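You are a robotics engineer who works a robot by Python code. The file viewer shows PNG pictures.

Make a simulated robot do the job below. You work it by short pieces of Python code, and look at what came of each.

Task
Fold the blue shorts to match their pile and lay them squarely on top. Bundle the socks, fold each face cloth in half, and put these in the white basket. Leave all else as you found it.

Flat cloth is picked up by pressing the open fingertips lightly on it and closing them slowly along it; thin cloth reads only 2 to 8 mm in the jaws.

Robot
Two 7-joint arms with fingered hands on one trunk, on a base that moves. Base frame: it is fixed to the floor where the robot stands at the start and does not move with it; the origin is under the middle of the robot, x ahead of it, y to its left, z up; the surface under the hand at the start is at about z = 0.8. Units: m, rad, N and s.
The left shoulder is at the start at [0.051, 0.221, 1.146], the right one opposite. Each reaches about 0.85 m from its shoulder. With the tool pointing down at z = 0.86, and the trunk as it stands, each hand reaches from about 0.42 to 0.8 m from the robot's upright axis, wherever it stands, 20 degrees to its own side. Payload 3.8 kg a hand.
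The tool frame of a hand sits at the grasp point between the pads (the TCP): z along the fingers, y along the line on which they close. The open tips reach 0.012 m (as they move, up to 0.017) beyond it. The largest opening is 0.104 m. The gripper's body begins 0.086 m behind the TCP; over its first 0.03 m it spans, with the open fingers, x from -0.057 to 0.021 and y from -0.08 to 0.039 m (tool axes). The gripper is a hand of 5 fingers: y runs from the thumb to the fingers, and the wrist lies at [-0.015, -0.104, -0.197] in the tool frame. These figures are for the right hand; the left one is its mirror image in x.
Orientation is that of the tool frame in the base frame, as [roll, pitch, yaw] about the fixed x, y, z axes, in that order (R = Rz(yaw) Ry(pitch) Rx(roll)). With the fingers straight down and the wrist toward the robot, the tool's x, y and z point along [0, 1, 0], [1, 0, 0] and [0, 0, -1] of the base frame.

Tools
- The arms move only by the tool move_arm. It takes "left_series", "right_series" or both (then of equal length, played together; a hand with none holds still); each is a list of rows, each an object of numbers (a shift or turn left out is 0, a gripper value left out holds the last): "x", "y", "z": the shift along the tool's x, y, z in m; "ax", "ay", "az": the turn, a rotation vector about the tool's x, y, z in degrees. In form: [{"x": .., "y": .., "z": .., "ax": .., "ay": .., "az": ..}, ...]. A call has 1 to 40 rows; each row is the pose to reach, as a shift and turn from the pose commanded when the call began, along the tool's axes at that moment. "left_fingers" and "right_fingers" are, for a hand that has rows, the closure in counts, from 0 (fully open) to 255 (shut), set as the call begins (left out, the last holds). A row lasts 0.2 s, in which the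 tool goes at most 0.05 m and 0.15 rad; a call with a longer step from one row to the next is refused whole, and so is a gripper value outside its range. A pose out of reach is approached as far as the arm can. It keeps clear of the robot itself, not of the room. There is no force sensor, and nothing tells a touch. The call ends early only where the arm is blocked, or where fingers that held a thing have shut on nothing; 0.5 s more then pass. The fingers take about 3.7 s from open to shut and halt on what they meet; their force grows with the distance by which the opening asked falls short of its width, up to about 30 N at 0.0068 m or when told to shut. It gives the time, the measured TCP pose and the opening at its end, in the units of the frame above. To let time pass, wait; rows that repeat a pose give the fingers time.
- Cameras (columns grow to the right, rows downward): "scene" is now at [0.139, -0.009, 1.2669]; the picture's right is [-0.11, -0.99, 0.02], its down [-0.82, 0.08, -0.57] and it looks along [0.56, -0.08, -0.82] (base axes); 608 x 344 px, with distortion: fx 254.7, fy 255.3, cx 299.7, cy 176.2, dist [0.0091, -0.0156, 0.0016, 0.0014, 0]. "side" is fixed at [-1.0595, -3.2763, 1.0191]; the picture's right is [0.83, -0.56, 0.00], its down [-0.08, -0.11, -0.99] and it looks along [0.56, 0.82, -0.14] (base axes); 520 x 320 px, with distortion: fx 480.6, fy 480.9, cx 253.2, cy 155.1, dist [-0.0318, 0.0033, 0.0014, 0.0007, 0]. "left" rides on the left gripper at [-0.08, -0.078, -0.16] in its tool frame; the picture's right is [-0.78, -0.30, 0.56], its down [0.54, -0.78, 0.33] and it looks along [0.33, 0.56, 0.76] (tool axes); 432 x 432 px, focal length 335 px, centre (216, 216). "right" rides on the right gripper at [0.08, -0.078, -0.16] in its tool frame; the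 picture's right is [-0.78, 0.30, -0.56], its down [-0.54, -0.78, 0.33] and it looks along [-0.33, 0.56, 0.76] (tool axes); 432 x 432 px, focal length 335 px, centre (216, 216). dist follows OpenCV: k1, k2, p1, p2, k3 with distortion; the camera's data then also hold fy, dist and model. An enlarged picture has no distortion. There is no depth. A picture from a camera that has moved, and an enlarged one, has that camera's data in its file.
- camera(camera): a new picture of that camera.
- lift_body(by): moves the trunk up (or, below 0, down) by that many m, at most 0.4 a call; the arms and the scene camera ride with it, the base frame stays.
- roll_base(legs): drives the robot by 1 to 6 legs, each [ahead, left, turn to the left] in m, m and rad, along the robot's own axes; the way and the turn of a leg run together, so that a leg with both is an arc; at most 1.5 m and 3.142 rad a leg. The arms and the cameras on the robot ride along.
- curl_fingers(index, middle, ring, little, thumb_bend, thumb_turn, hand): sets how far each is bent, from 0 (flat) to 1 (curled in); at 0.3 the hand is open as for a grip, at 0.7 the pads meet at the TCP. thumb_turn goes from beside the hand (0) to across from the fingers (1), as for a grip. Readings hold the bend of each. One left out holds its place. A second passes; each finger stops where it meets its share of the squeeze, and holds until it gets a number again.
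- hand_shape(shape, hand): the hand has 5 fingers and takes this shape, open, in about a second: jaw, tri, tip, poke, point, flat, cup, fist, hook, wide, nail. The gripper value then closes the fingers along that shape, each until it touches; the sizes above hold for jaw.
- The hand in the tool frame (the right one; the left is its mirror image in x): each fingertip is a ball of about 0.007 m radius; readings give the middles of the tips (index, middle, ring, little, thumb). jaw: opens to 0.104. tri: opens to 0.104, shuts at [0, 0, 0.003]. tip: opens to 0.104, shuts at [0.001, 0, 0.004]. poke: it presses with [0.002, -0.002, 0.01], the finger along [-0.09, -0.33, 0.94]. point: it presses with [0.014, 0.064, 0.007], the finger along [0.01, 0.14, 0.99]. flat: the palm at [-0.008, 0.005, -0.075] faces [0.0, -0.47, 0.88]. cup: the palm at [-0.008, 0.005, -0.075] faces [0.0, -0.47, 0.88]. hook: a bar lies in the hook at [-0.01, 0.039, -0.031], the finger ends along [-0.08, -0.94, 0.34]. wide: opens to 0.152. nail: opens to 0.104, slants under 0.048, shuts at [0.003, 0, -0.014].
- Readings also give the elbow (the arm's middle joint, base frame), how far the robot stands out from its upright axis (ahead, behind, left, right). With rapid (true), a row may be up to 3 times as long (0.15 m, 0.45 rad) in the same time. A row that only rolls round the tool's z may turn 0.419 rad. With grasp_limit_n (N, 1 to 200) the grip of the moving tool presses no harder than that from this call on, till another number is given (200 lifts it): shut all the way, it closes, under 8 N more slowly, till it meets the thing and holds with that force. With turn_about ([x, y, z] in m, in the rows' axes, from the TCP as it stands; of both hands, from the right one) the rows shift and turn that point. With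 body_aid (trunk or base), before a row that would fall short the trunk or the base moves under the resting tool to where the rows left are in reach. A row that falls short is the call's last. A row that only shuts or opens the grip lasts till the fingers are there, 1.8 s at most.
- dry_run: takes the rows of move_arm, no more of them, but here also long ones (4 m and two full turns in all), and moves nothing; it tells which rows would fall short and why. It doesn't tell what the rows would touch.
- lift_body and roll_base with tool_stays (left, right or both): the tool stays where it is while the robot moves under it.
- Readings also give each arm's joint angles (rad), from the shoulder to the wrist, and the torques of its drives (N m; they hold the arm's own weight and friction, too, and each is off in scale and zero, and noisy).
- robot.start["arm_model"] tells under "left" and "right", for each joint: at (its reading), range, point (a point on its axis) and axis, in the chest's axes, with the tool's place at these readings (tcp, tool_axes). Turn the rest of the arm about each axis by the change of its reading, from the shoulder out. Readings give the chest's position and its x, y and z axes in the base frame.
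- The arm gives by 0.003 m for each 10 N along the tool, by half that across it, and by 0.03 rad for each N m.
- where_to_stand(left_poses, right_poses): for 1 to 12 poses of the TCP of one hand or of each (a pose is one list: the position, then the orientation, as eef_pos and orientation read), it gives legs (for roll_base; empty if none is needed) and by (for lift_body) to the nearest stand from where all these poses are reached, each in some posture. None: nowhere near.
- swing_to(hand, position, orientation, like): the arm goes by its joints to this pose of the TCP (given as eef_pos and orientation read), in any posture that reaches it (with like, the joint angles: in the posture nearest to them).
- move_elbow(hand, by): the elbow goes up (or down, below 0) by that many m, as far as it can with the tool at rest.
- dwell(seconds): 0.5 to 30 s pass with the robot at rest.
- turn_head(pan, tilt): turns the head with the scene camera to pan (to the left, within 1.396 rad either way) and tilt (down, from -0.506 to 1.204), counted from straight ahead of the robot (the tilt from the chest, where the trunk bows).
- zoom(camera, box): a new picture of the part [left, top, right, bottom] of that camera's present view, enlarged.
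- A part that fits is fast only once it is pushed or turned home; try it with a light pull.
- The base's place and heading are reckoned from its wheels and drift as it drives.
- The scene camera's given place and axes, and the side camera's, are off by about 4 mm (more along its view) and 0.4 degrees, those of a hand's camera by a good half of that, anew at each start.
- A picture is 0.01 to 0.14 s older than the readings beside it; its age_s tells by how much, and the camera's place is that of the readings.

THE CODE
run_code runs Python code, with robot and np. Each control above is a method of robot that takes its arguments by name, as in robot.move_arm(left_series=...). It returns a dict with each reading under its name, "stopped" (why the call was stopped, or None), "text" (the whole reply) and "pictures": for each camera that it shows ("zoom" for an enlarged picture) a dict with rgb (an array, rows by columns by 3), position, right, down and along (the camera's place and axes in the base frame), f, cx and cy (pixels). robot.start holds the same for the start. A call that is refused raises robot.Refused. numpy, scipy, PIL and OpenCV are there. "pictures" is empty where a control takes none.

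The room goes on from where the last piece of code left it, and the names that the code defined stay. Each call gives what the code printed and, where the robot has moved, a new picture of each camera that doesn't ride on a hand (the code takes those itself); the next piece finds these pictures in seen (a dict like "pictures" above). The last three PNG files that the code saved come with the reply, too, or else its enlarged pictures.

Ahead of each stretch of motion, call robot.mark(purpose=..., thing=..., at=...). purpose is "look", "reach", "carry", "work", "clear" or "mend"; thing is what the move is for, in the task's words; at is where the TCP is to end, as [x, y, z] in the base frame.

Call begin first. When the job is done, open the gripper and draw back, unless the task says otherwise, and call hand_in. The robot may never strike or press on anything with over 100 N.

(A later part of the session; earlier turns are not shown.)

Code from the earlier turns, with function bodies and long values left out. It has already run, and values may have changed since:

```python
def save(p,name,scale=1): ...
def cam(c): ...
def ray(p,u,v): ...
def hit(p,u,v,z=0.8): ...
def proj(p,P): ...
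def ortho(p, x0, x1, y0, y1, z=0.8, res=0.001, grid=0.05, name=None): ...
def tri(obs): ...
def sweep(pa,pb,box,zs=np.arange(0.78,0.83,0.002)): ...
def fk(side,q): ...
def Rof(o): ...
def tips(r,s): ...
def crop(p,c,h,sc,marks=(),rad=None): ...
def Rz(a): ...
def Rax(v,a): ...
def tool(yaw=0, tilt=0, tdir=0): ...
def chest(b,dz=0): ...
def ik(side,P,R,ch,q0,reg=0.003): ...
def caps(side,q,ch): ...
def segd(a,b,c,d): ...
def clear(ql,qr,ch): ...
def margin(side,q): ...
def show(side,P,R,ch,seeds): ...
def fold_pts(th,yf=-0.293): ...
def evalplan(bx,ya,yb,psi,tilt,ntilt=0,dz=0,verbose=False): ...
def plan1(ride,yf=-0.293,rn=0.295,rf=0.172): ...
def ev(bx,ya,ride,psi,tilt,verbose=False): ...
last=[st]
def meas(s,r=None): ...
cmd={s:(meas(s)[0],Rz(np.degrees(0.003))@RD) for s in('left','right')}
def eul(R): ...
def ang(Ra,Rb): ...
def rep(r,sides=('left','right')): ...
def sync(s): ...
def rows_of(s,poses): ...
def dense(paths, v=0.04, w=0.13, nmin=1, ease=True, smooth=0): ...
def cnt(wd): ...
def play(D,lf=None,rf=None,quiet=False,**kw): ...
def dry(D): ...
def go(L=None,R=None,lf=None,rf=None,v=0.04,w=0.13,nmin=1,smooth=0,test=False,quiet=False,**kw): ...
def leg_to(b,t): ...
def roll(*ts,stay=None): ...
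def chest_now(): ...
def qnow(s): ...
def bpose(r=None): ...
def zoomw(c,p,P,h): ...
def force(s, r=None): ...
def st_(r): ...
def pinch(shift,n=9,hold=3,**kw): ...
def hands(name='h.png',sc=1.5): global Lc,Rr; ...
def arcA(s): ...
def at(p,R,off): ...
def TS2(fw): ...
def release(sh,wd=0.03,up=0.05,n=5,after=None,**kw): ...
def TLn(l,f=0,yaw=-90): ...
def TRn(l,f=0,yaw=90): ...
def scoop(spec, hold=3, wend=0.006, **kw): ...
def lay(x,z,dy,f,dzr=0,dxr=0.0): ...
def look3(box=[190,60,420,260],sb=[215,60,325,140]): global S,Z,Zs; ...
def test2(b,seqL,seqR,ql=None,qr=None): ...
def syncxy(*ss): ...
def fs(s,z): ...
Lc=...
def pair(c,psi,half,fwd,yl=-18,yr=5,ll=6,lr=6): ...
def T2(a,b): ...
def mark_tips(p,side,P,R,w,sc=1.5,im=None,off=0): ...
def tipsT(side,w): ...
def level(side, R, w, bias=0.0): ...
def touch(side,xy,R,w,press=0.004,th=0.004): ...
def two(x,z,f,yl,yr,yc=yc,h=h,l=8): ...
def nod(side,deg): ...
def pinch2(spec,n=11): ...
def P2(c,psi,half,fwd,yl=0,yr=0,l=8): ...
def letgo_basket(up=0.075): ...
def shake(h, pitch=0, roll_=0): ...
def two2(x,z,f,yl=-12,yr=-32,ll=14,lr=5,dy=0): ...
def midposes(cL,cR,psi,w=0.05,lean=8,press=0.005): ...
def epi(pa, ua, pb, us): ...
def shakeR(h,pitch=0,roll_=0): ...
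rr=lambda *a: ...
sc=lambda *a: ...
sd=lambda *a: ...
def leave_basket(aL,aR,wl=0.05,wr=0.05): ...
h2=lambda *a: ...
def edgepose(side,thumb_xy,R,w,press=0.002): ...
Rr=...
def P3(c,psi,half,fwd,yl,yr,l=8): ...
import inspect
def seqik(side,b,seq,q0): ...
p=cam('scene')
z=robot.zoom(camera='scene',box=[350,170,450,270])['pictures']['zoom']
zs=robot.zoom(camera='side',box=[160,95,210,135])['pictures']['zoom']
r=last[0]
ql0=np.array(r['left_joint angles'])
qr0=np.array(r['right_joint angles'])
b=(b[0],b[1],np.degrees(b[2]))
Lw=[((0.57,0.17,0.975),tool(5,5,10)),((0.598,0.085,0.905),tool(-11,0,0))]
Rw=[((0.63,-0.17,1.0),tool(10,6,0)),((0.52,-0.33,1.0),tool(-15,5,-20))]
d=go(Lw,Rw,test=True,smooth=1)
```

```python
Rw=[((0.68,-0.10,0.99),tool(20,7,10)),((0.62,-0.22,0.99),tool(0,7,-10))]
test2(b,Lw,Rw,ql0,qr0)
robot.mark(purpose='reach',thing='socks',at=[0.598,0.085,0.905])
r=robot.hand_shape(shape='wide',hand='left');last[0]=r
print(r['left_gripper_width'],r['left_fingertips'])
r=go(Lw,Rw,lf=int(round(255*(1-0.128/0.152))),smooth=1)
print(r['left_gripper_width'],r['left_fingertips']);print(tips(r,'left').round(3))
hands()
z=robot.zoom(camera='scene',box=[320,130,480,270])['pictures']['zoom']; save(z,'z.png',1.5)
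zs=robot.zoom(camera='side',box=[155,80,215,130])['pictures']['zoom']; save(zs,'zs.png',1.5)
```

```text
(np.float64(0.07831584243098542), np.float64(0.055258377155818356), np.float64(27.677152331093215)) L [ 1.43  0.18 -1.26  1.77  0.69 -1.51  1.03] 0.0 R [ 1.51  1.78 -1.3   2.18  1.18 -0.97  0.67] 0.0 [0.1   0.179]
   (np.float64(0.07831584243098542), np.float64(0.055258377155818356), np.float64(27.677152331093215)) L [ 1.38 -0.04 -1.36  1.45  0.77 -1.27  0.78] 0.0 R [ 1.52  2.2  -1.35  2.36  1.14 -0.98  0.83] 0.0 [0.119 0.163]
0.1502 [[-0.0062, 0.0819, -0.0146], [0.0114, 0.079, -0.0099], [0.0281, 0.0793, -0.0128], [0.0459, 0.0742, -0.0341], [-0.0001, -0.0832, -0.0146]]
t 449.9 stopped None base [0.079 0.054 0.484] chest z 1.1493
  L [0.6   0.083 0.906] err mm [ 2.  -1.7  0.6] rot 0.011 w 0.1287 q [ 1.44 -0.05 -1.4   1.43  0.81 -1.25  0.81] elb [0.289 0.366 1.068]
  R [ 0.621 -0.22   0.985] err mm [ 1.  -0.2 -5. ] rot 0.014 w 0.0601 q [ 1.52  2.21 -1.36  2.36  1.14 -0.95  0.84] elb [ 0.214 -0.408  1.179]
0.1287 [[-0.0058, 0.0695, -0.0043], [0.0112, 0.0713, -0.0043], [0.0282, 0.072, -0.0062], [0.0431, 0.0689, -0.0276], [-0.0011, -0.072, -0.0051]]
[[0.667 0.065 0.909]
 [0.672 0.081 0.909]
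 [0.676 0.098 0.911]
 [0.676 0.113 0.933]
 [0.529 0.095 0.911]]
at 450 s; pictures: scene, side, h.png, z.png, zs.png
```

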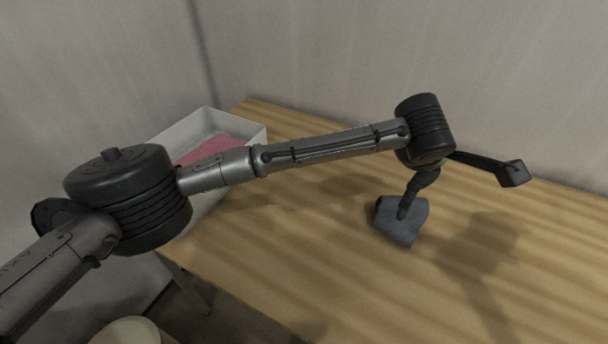

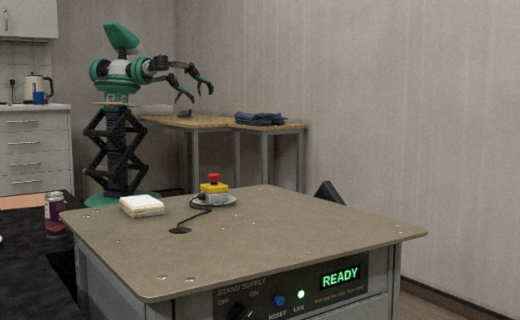

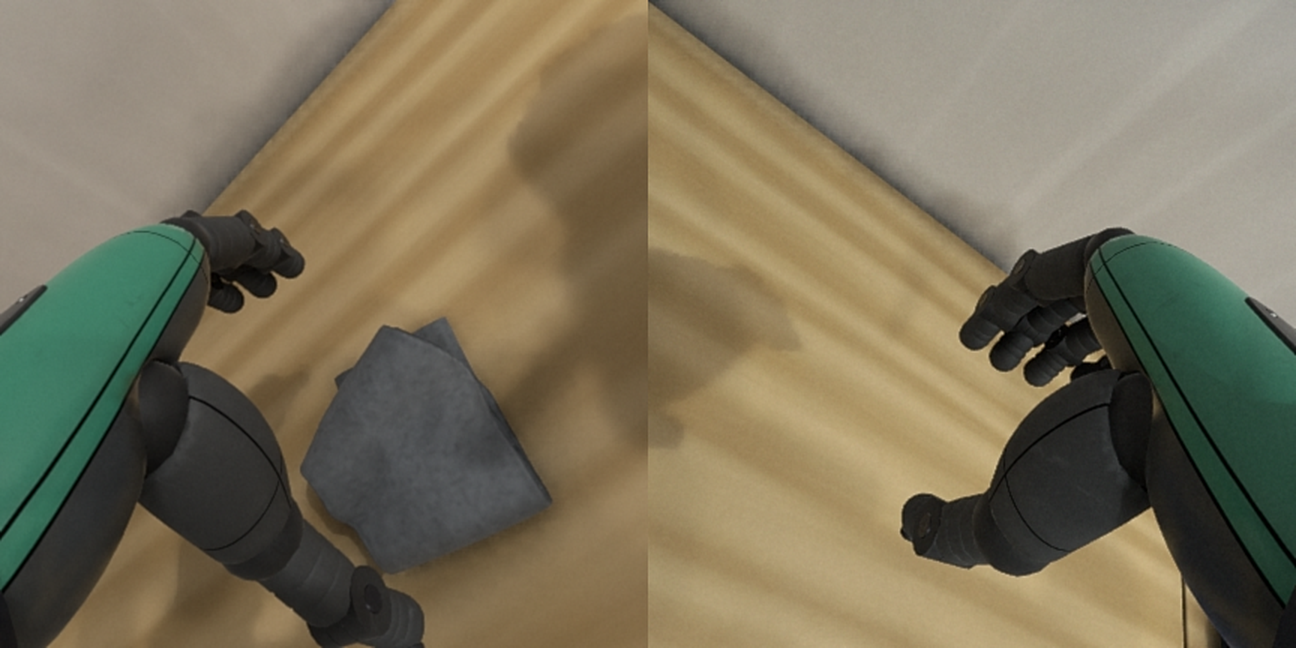

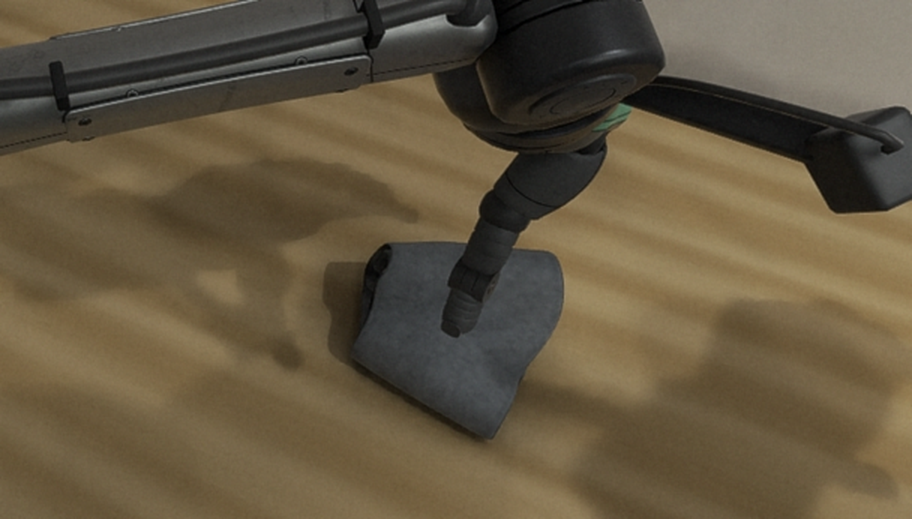

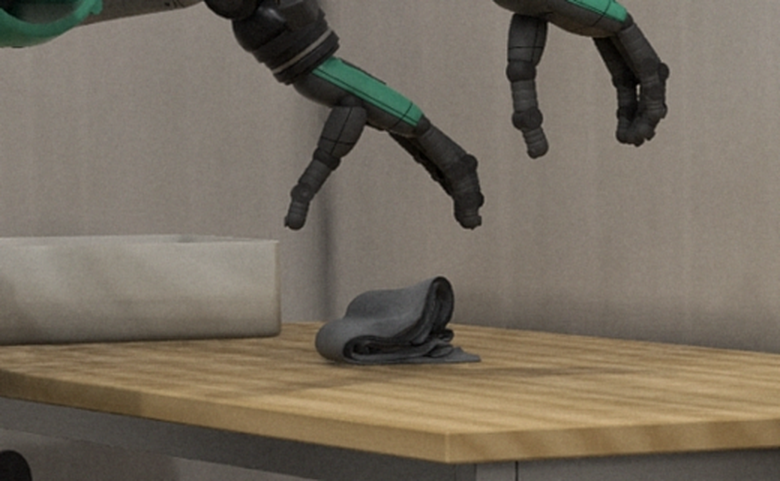

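```python
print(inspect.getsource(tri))
h=lambda u,v,z:hit(Lc,u/1.5,v/1.5,z).round(3)
print('tail R',h(445,318,0.803),'tail L',h(335,379,0.803))
for zz in (0.81,0.82): print('near R',h(551,503,zz),'near L',h(385,573,zz))
for zz in (0.85,0.86): print('loop R',h(385,325,zz),'loop L',h(302,470,zz))
print(tri(Lc,(385/1.5,325/1.5),p,(855/2,400/2)))
print(tri(Lc,(302/1.5,470/1.5),p,(765/2,394/2)))
print(tri(Lc,(551/1.5,503/1.5),p,(820/2,495/2)))
print(tri(Lc,(385/1.5,573/1.5),p,(743/2,452/2)))
ortho(Lc,0.48,0.74,-0.03,0.2,z=0.81,res=0.0004,grid=0.02,name='o.png');
```

```text
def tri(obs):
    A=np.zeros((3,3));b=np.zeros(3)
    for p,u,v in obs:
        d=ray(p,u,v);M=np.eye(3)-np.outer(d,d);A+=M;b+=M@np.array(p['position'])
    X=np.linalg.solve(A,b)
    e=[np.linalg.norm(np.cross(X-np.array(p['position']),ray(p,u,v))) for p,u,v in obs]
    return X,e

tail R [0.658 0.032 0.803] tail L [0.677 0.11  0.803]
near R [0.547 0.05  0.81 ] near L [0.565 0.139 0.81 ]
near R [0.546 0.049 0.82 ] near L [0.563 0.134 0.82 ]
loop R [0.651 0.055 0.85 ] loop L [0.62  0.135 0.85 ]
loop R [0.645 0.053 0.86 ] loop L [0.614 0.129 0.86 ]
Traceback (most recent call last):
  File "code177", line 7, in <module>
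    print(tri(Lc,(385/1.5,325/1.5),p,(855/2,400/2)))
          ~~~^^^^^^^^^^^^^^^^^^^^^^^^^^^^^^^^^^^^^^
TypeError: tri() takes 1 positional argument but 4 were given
at 450 s; pictures: none, as the robot has not moved
```

```python
cw=lambda w:int(round(255*(1-w/0.152)))
Rg=tool(-12,0,0)
robot.mark(purpose='reach',thing='socks',at=[0.597,0.078,0.807])
r=go([((0.601,0.078,0.86),Rg),((0.599,0.078,0.825),Rg),((0.597,0.078,0.807),Rg)],lf=cw(0.118),v=0.02)
print(r['left_fingertips']);print(tips(r,'left').round(3))
hands()
zs=robot.zoom(camera='side',box=[160,90,210,130])['pictures']['zoom']; save(zs,'zs.png',1.5)
```

```text
t 451.4 stopped None base [0.078 0.054 0.484] chest z 1.1496
  L [0.599 0.076 0.807] err mm [ 2.3 -2.   0.2] rot 0.014 w 0.1168 q [ 1.33 -0.07 -1.57  1.32  0.72 -1.05  0.87] elb [0.281 0.355 1.037]
[[-0.0059, 0.0659, 0.0001], [0.0106, 0.0665, -0.0003], [0.0272, 0.0666, -0.0036], [0.0432, 0.0627, -0.0243], [0.0001, -0.066, -0.0019]]
[[0.663 0.057 0.807]
 [0.667 0.073 0.807]
 [0.67  0.09  0.81 ]
 [0.669 0.106 0.831]
 [0.535 0.089 0.809]]
at 451 s; pictures: scene, side, h.png, zs.png
```

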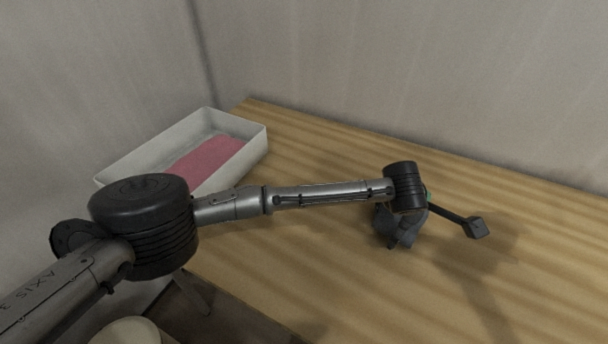

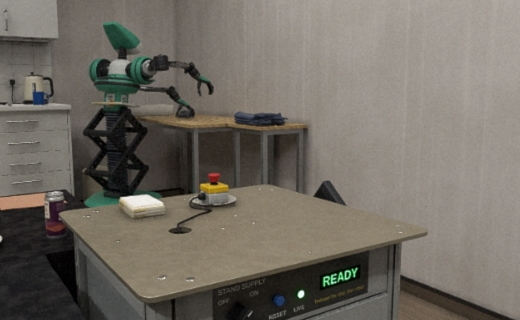

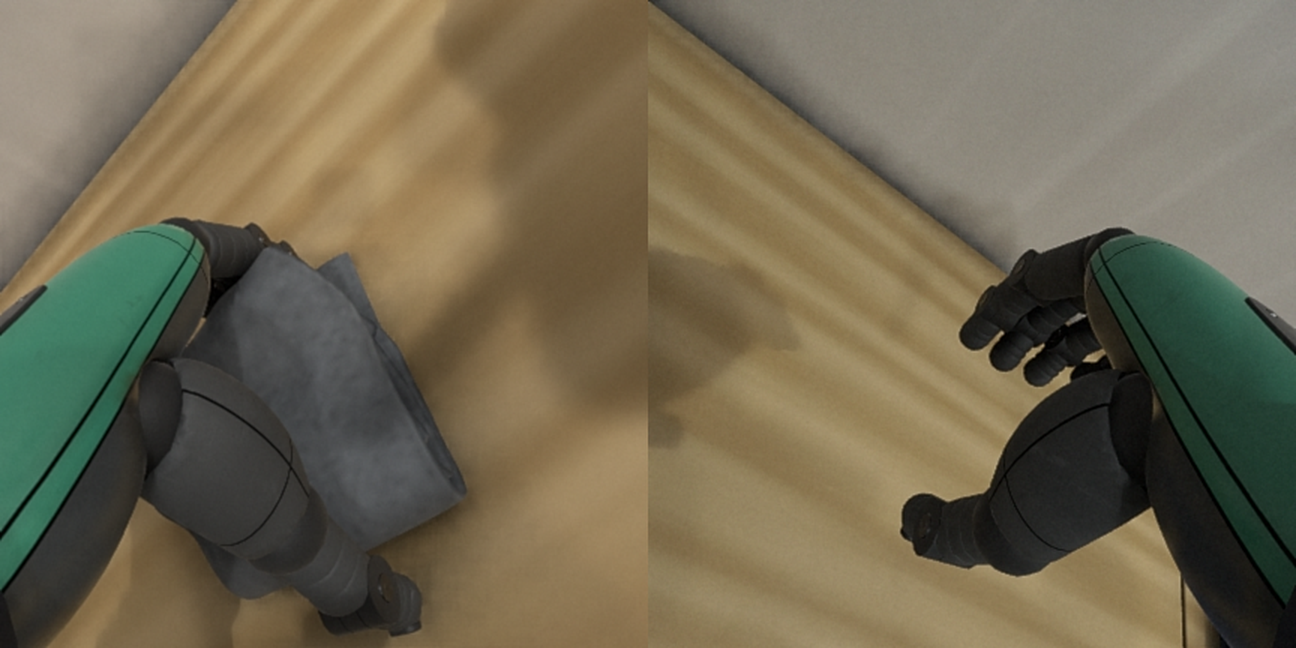

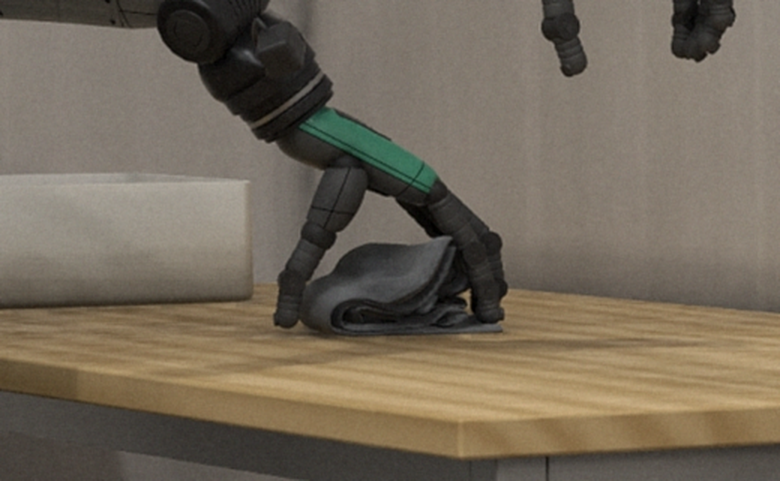

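```python
robot.mark(purpose='work',thing='socks',at=[0.597,0.078,0.810])
P0=cmd['left'][0].copy()
D={'left':[(P0+np.array([0,0,0.003])*min(1,(i+1)/4),Rg) for i in range(9)]}
r=play(D,lf=cw(0.048),grasp_limit_n=8)
print(r['left_fingertips']);print(tips(r,'left').round(3));print(r['text'][-900:])
hands()
zs=robot.zoom(camera='side',box=[160,90,210,130])['pictures']['zoom']; save(zs,'zs.png',1.5)
```

```text
t 455.9 stopped None base [0.078 0.055 0.484] chest z 1.1496
  L [0.599 0.076 0.81 ] err mm [ 2.2 -1.7  0.4] rot 0.014 w 0.0178 q [ 1.34 -0.07 -1.56  1.33  0.72 -1.06  0.87] elb [0.282 0.355 1.038]
[[-0.0062, 0.0132, 0.0036], [0.0116, 0.0128, 0.0034], [0.0279, 0.008, -0.0006], [0.0424, 0.0096, -0.0121], [0.0004, -0.0251, 0.0031]]
[[0.611 0.068 0.807]
 [0.614 0.085 0.807]
 [0.612 0.102 0.811]
 [0.617 0.116 0.823]
 [0.575 0.082 0.807]]
, -0.03]
left_elbow: [0.2819, 0.355, 1.038]
right_eef_pos: [0.6211, -0.2199, 0.9851]
right_orientation: [3.021, 0.009, 1.57]
right_gripper_width: 0.0601
right_shape: jaw
right_bend: [0.47, 0.47, 0.47, 0.47, 0.47, 1.0]
right_fingertips: [[0.0064, 0.0372, 0.0038], [-0.011, 0.0368, 0.0046], [-0.027, 0.0368, -0.0003], [-0.0425, 0.0404, -0.0122], [-0.0007, -0.0376, 0.0028]]
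right_joint angles: [1.52, 2.204, -1.356, 2.361, 1.141, -0.955, 0.838]
right_joint torques: [0.48, 2.74, 4.92, -0.82, -0.4, 0.29, 0.04]
right_elbow: [0.2149, -0.4078, 1.179]
left joints allow a turn about the tool's z of: [1.396, -0.873]
trunk travel left (down, up): [-0.223, 0.233]
robot x, y, heading: [0.0794, 0.055, 0.483]
stands out: [0.53, 0.36, 0.36, 0.56]
chest position: [0.0885, 0.0599, 1.1496]
chest axes: [[0.8759, 0.4605, -0.144], [-0.4653, 0.8851, 0.0002], [0.1276, 0.0669, 0.9896]]
head pan, tilt: [0.002, 0.648]
at 456 s; pictures: scene, side, h.png, zs.png
```

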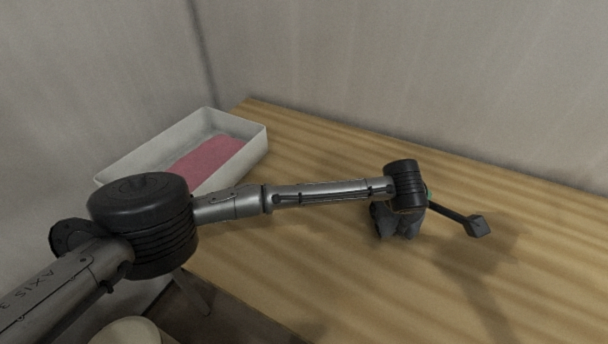

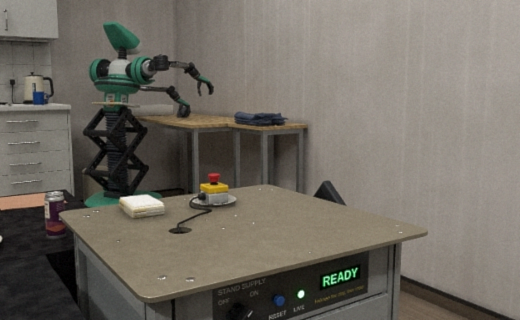

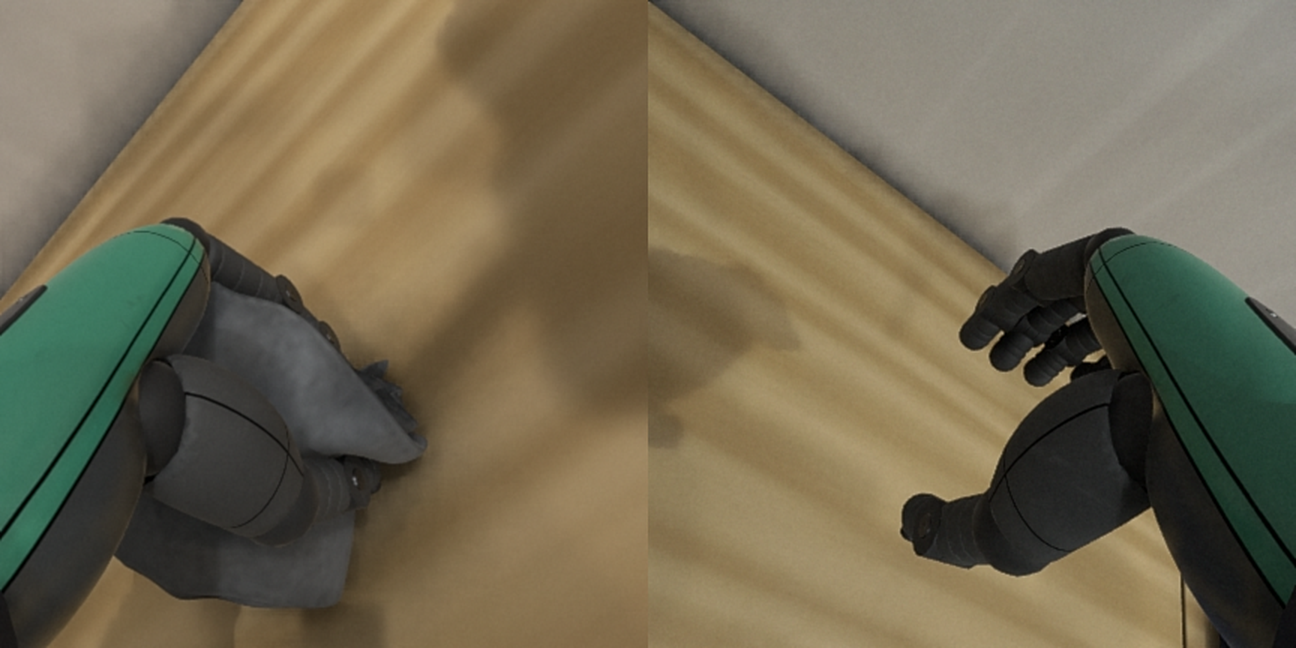

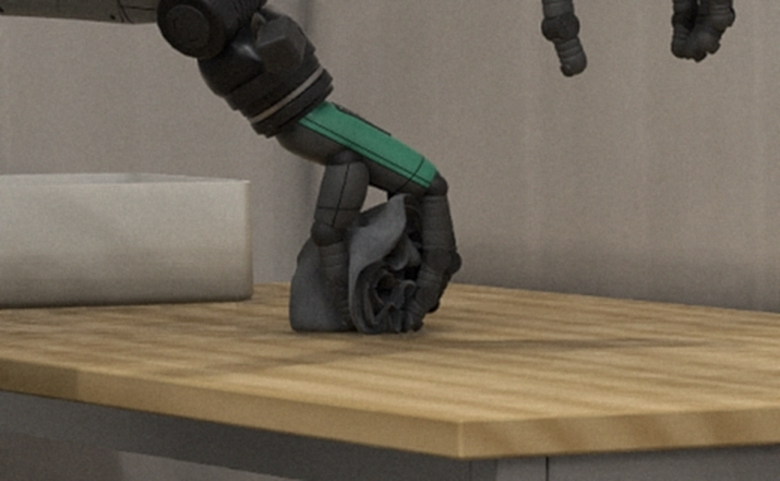

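```python
zb=robot.zoom(camera='scene',box=[80,90,280,205])['pictures']['zoom']; save(zb,'zb.png',2)
ortho(zb,0.28,0.76,0.42,0.80,z=0.885,res=0.0006,grid=0.05,name='o.png');
ortho(zb,0.28,0.76,0.42,0.80,z=0.835,res=0.0006,grid=0.05,name='o2.png');
```

```text
at 458 s; pictures: zb.png, o.png, o2.png
```

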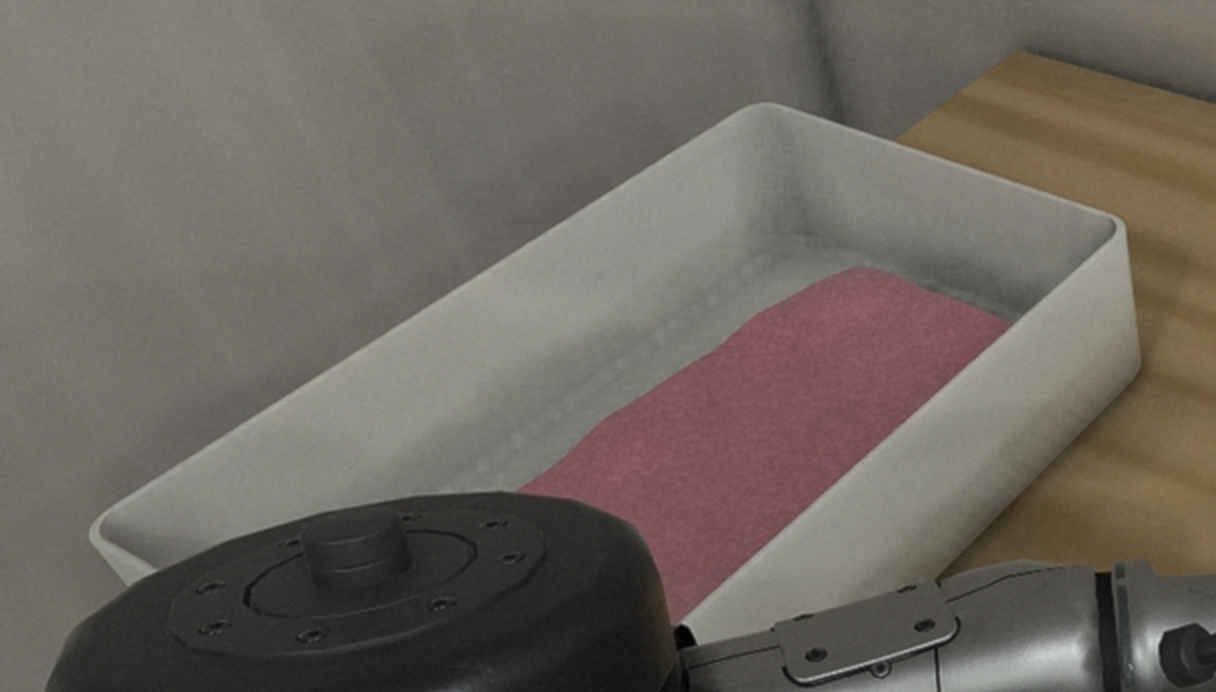

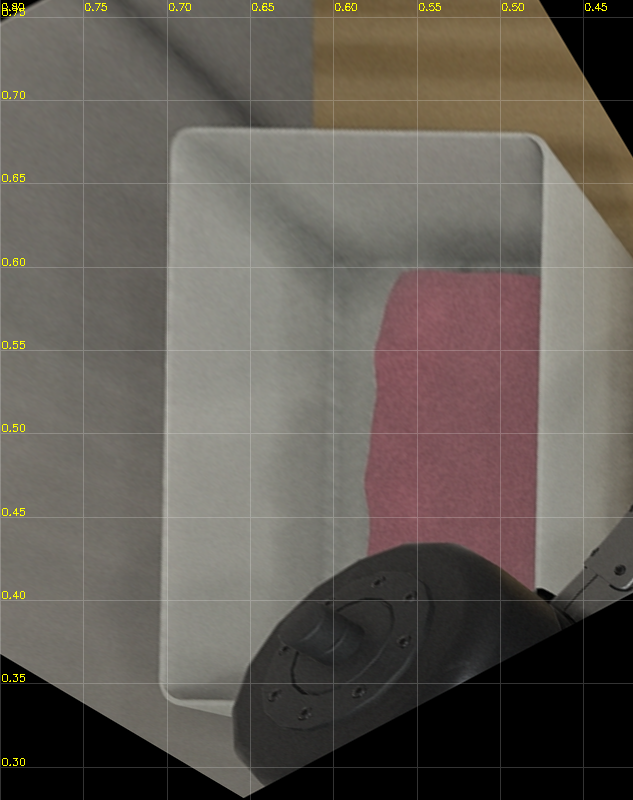

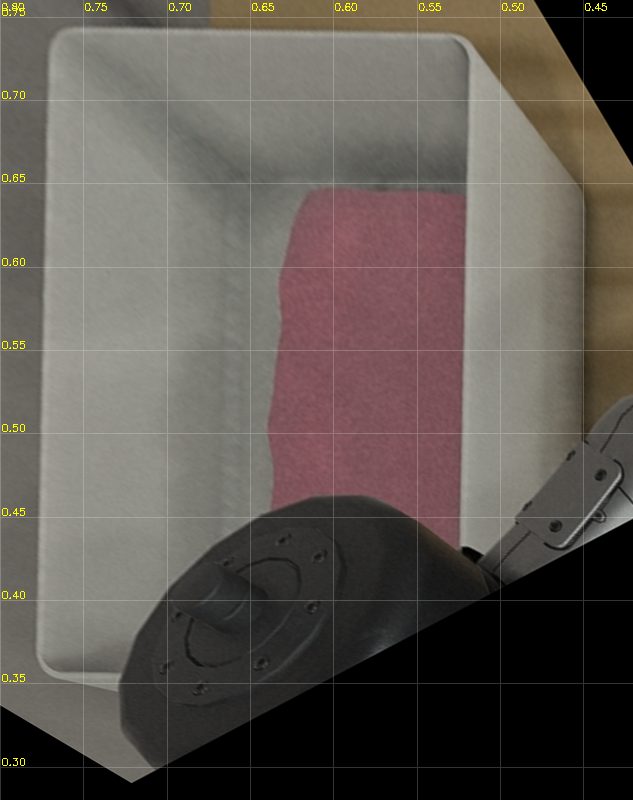

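```python
robot.mark(purpose='carry',thing='socks',at=[0.55,0.655,0.84])
r=go([((0.597,0.080,0.86),Rg),((0.59,0.15,0.93),tool(5,0,0)),((0.58,0.27,0.965),tool(30,3,60))],v=0.03,smooth=1)
print(r['left_fingertips'])
hands()
zs=robot.zoom(camera='side',box=[135,70,205,130])['pictures']['zoom']; save(zs,'zs.png',1.5)
z=robot.zoom(camera='scene',box=[230,70,390,220])['pictures']['zoom']; save(z,'z.png',1.5)
```

```text
t 460.5 stopped None base [0.078 0.055 0.484] chest z 1.1501
  L [0.581 0.268 0.966] err mm [ 1.4 -2.1  0.7] rot 0.009 w 0.0135 q [ 1.56  0.26 -1.37  1.66  0.75 -1.63  1.32] elb [0.252 0.451 1.107]
[[-0.0065, 0.0107, 0.0038], [0.0107, 0.0101, 0.0039], [0.028, 0.0049, -0.0001], [0.043, 0.0065, -0.0117], [0.0, -0.022, 0.0022]]
at 461 s; pictures: scene, side, h.png, zs.png, z.png
```

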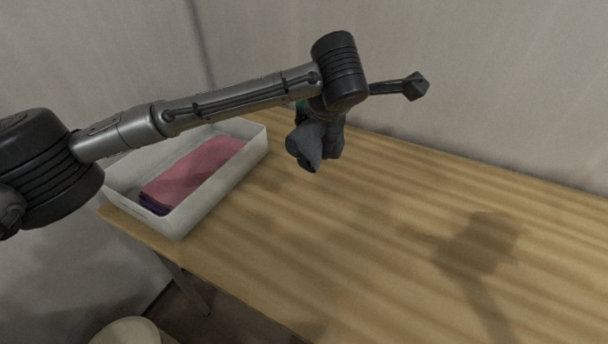

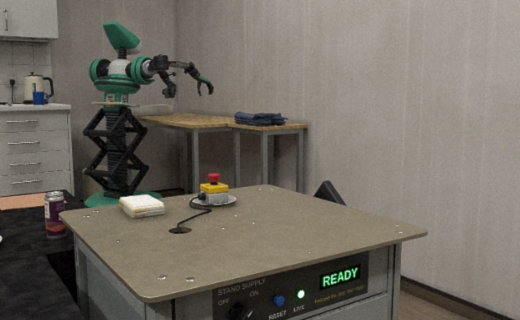

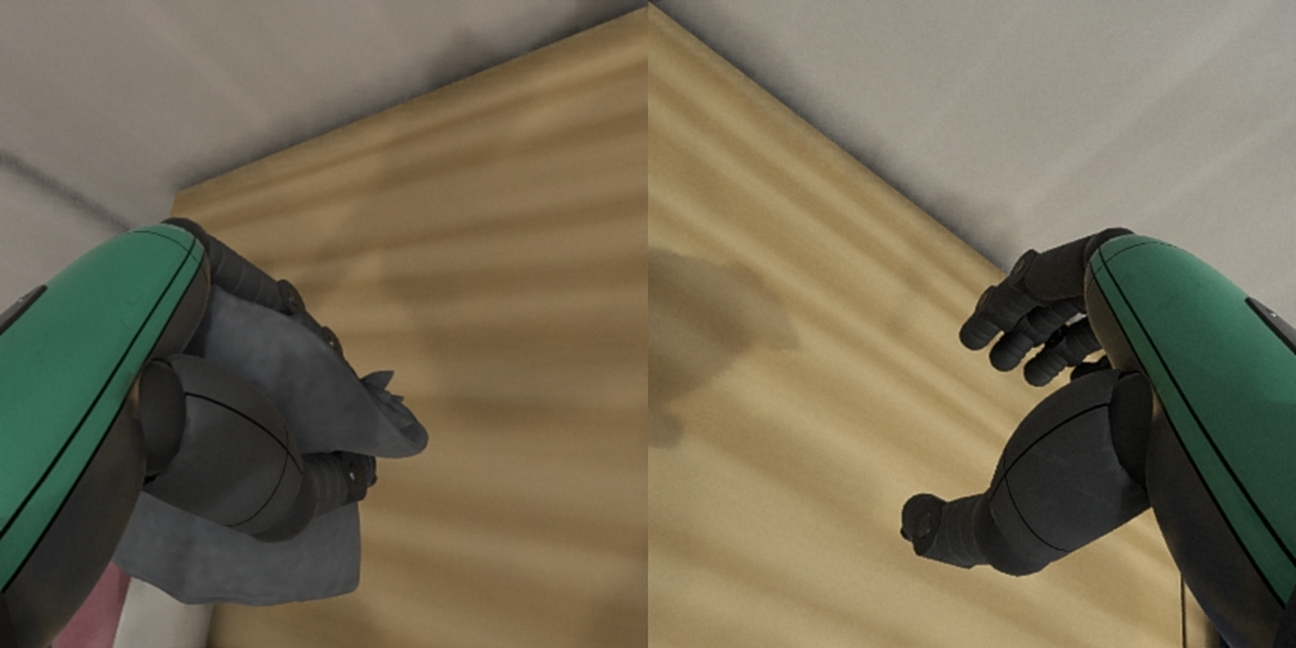

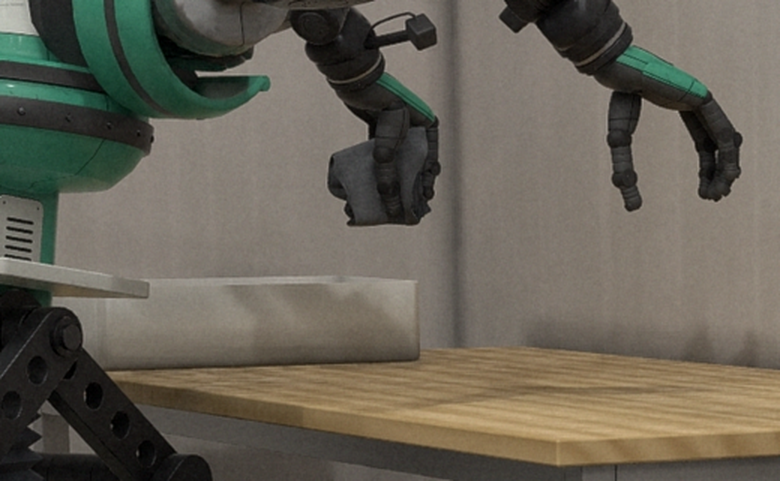

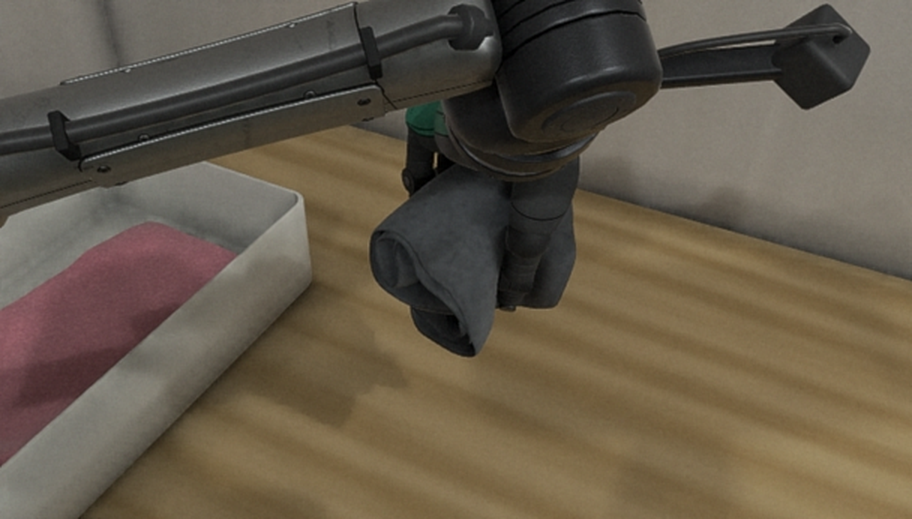

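```python
r=last[0];ql0=np.array(r['left_joint angles']);b=bpose();b=(b[0],b[1],np.degrees(b[2]))
for yaw,tl in ((80,0),(75,3),(70,0)):
    Lp=[((0.555,0.46,0.965),tool(58,8,70)),((0.54,0.61,0.94),tool(yaw-3,tl+6,85)),((0.54,0.645,0.885),tool(yaw,tl+2,85)),((0.54,0.647,0.842),tool(yaw,tl,85))]
    print(yaw,tl)
    for o in seqik('left',b,Lp+[((0.54,0.63,0.86),tool(yaw,tl,85)),((0.54,0.63,0.95),tool(yaw,tl+3,85))],ql0): print('   ',*o)
    d=go(Lp,test=True,smooth=1,v=0.03)
```

```text
80 0
    [ 1.55  0.56 -1.36  1.65  0.65 -1.7   1.48] 0.0 [0.19 0.51 1.11]
    [ 1.53  0.63 -1.34  1.32  0.65 -1.61  1.47] 0.0 [0.17 0.52 1.11]
    [ 1.46  0.59 -1.34  1.12  0.67 -1.47  1.45] 0.0 [0.18 0.51 1.09]
    [ 1.41  0.56 -1.34  1.04  0.68 -1.38  1.45] 0.0 [0.18 0.51 1.07]
    [ 1.42  0.58 -1.34  1.12  0.68 -1.45  1.48] 0.0 [0.18 0.51 1.08]
    [ 1.55  0.61 -1.31  1.21  0.69 -1.6   1.43] 0.0 [0.18 0.52 1.11]
17 rows: every row is in reach
left fingertips at the last pose, as now bent (base frame): [[0.545, 0.654, 0.838], [0.528, 0.656, 0.838], [0.511, 0.654, 0.842], [0.496, 0.657, 0.854], [0.534, 0.623, 0.839]]
75 3
    [ 1.55  0.56 -1.36  1.65  0.65 -1.7   1.48] 0.0 [0.19 0.51 1.11]
    [ 1.53  0.66 -1.37  1.38  0.61 -1.56  1.44] 0.0 [0.16 0.53 1.11]
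    [ 1.46  0.63 -1.36  1.19  0.64 -1.43  1.43] 0.0 [0.17 0.52 1.09]
    [ 1.4   0.61 -1.37  1.12  0.64 -1.34  1.43] 0.0 [0.17 0.51 1.07]
    [ 1.42  0.62 -1.37  1.19  0.64 -1.41  1.46] 0.0 [0.17 0.52 1.08]
    [ 1.55  0.65 -1.34  1.28  0.66 -1.56  1.4 ] 0.0 [0.17 0.52 1.11]
17 rows: every row is in reach
left fingertips at the last pose, as now bent (base frame): [[0.546, 0.654, 0.839], [0.529, 0.657, 0.839], [0.512, 0.656, 0.843], [0.497, 0.66, 0.855], [0.532, 0.623, 0.838]]
70 0
    [ 1.55  0.56 -1.36  1.65  0.65 -1.7   1.48] 0.0 [0.19 0.51 1.11]
    [ 1.52  0.69 -1.34  1.38  0.67 -1.5   1.34] 0.0 [0.16 0.53 1.11]
    [ 1.46  0.66 -1.34  1.2   0.7  -1.37  1.32] 0.0 [0.16 0.53 1.09]
    [ 1.4   0.64 -1.35  1.12  0.71 -1.28  1.32] 0.0 [0.16 0.52 1.07]
    [ 1.42  0.65 -1.35  1.2   0.71 -1.35  1.35] 0.0 [0.16 0.52 1.08]
    [ 1.55  0.68 -1.32  1.28  0.73 -1.5   1.3 ] 0.0 [0.16 0.53 1.11]
17 rows: every row is in reach
left fingertips at the last pose, as now bent (base frame): [[0.547, 0.653, 0.838], [0.53, 0.657, 0.838], [0.513, 0.658, 0.842], [0.499, 0.664, 0.854], [0.53, 0.624, 0.839]]
at 461 s; pictures: scene, side
```

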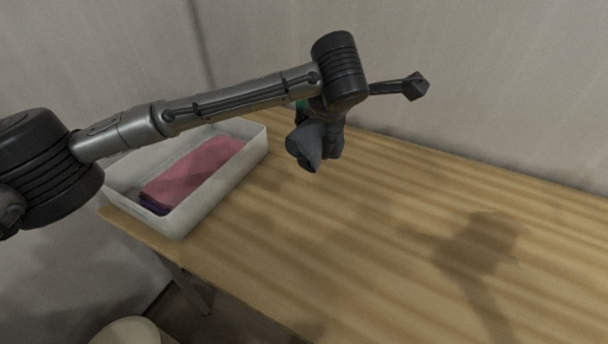

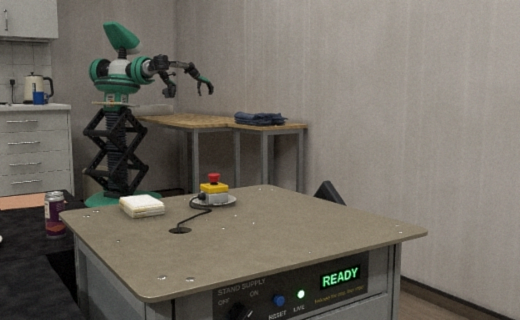

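```python
Rp=tool(80,0,85)
Lp=[((0.555,0.46,0.965),tool(58,6,70)),((0.54,0.61,0.94),tool(77,3,85)),((0.54,0.641,0.885),Rp),((0.54,0.643,0.843),Rp)]
robot.mark(purpose='carry',thing='socks',at=[0.54,0.643,0.843])
r=go(Lp,smooth=1,v=0.03)
print(tips(r,'left').round(3))
hands()
zs=robot.zoom(camera='side',box=[120,80,190,135])['pictures']['zoom']; save(zs,'zs.png',1.5)
zb=robot.zoom(camera='scene',box=[80,70,280,205])['pictures']['zoom']; save(zb,'zb.png',2)
```

```text
t 464.7 stopped None base [0.078 0.054 0.484] chest z 1.1496
  L [0.538 0.64  0.844] err mm [-2.4 -2.8  0.6] rot 0.014 w 0.0129 q [ 1.41  0.57 -1.35  1.07  0.68 -1.42  1.48] elb [0.181 0.509 1.073]
[[0.546 0.65  0.84 ]
 [0.529 0.652 0.84 ]
 [0.511 0.65  0.844]
 [0.496 0.654 0.856]
 [0.534 0.62  0.841]]
at 466 s; pictures: scene, side, h.png, zs.png, zb.png
```

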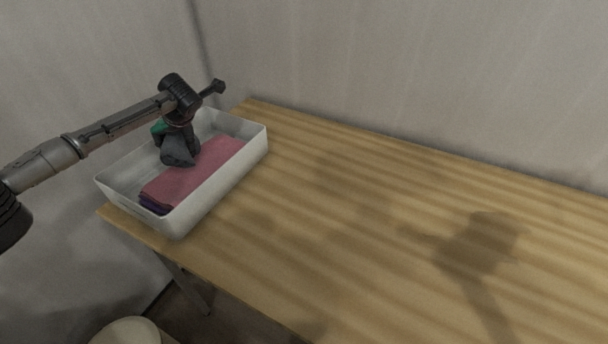

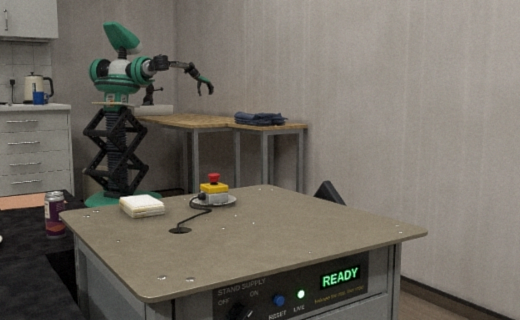

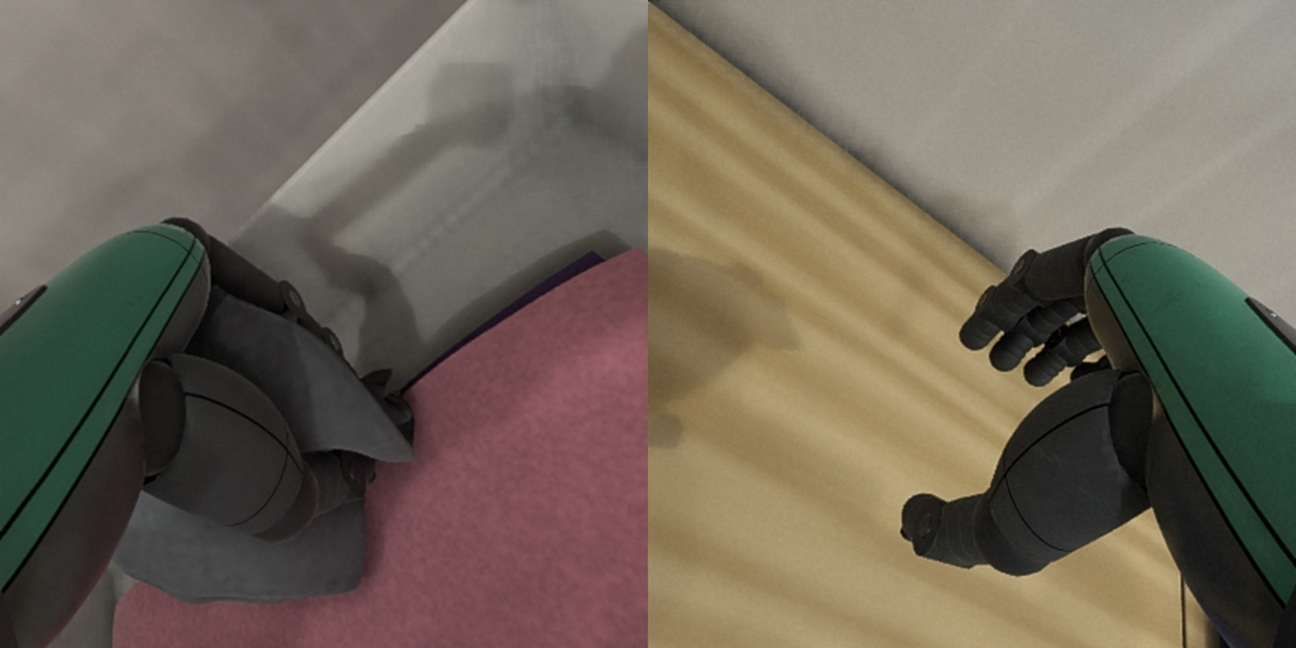

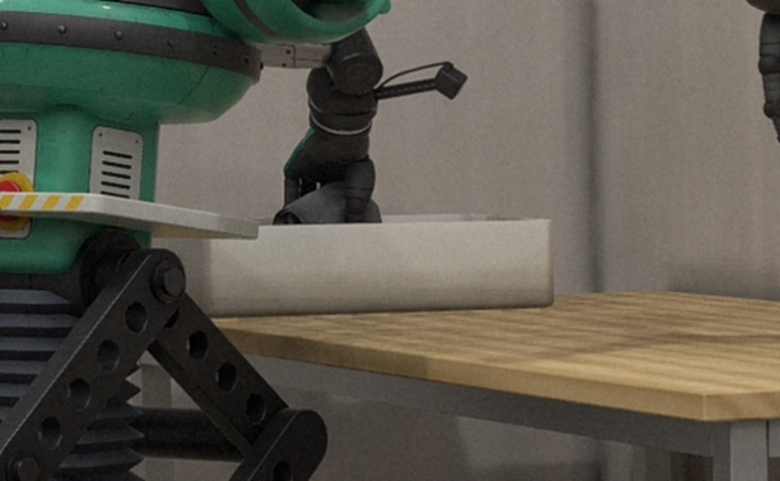

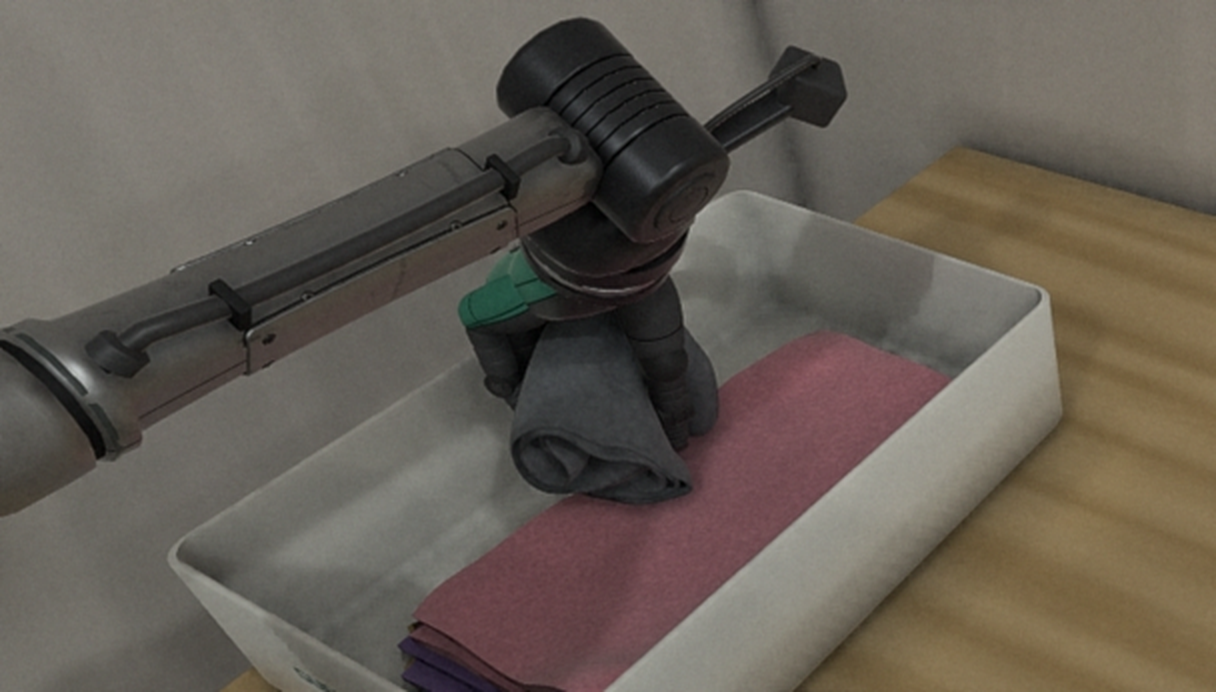

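```python
print('rim',hit(Lc,470/1.5,2/1.5,0.885),hit(Lc,232/1.5,243/1.5,0.885))
robot.mark(purpose='clear',thing='socks',at=[0.537,0.627,0.857])
P0=cmd['left'][0].copy();P1=np.array([0.537,0.627,0.857])
fr=[0.0,0.08,0.18,0.3,0.42,0.54,0.66,0.78,0.9,1.0]
D={'left':[(P0+(P1-P0)*np.array([f,f,min(1,f*1.3+0.05)]),Rp) for f in fr]}
r=play(D,lf=cw(0.09))
print(r['left_fingertips']);print(tips(r,'left').round(3))
hands()
zs=robot.zoom(camera='side',box=[120,80,190,135])['pictures']['zoom']; save(zs,'zs.png',1.5)
zb=robot.zoom(camera='scene',box=[80,70,280,205])['pictures']['zoom']; save(zb,'zb.png',2)
```

```text
rim [0.668 0.701 0.885] [0.552 0.703 0.885]
t 468.8 stopped None base [0.078 0.054 0.484] chest z 1.1496
  L [0.535 0.624 0.857] err mm [-2.2 -2.7 -0.3] rot 0.016 w 0.0907 q [ 1.42  0.59 -1.34  1.16  0.68 -1.48  1.51] elb [0.176 0.513 1.075]
[[-0.0061, 0.0523, 0.0045], [0.0115, 0.0523, 0.0041], [0.0281, 0.0526, 0.0006], [0.0425, 0.052, -0.0174], [0.0002, -0.0532, 0.0023]]
[[0.549 0.675 0.852]
 [0.532 0.678 0.853]
 [0.515 0.681 0.856]
 [0.501 0.682 0.874]
 [0.526 0.572 0.854]]
at 469 s; pictures: scene, side, h.png, zs.png, zb.png
```

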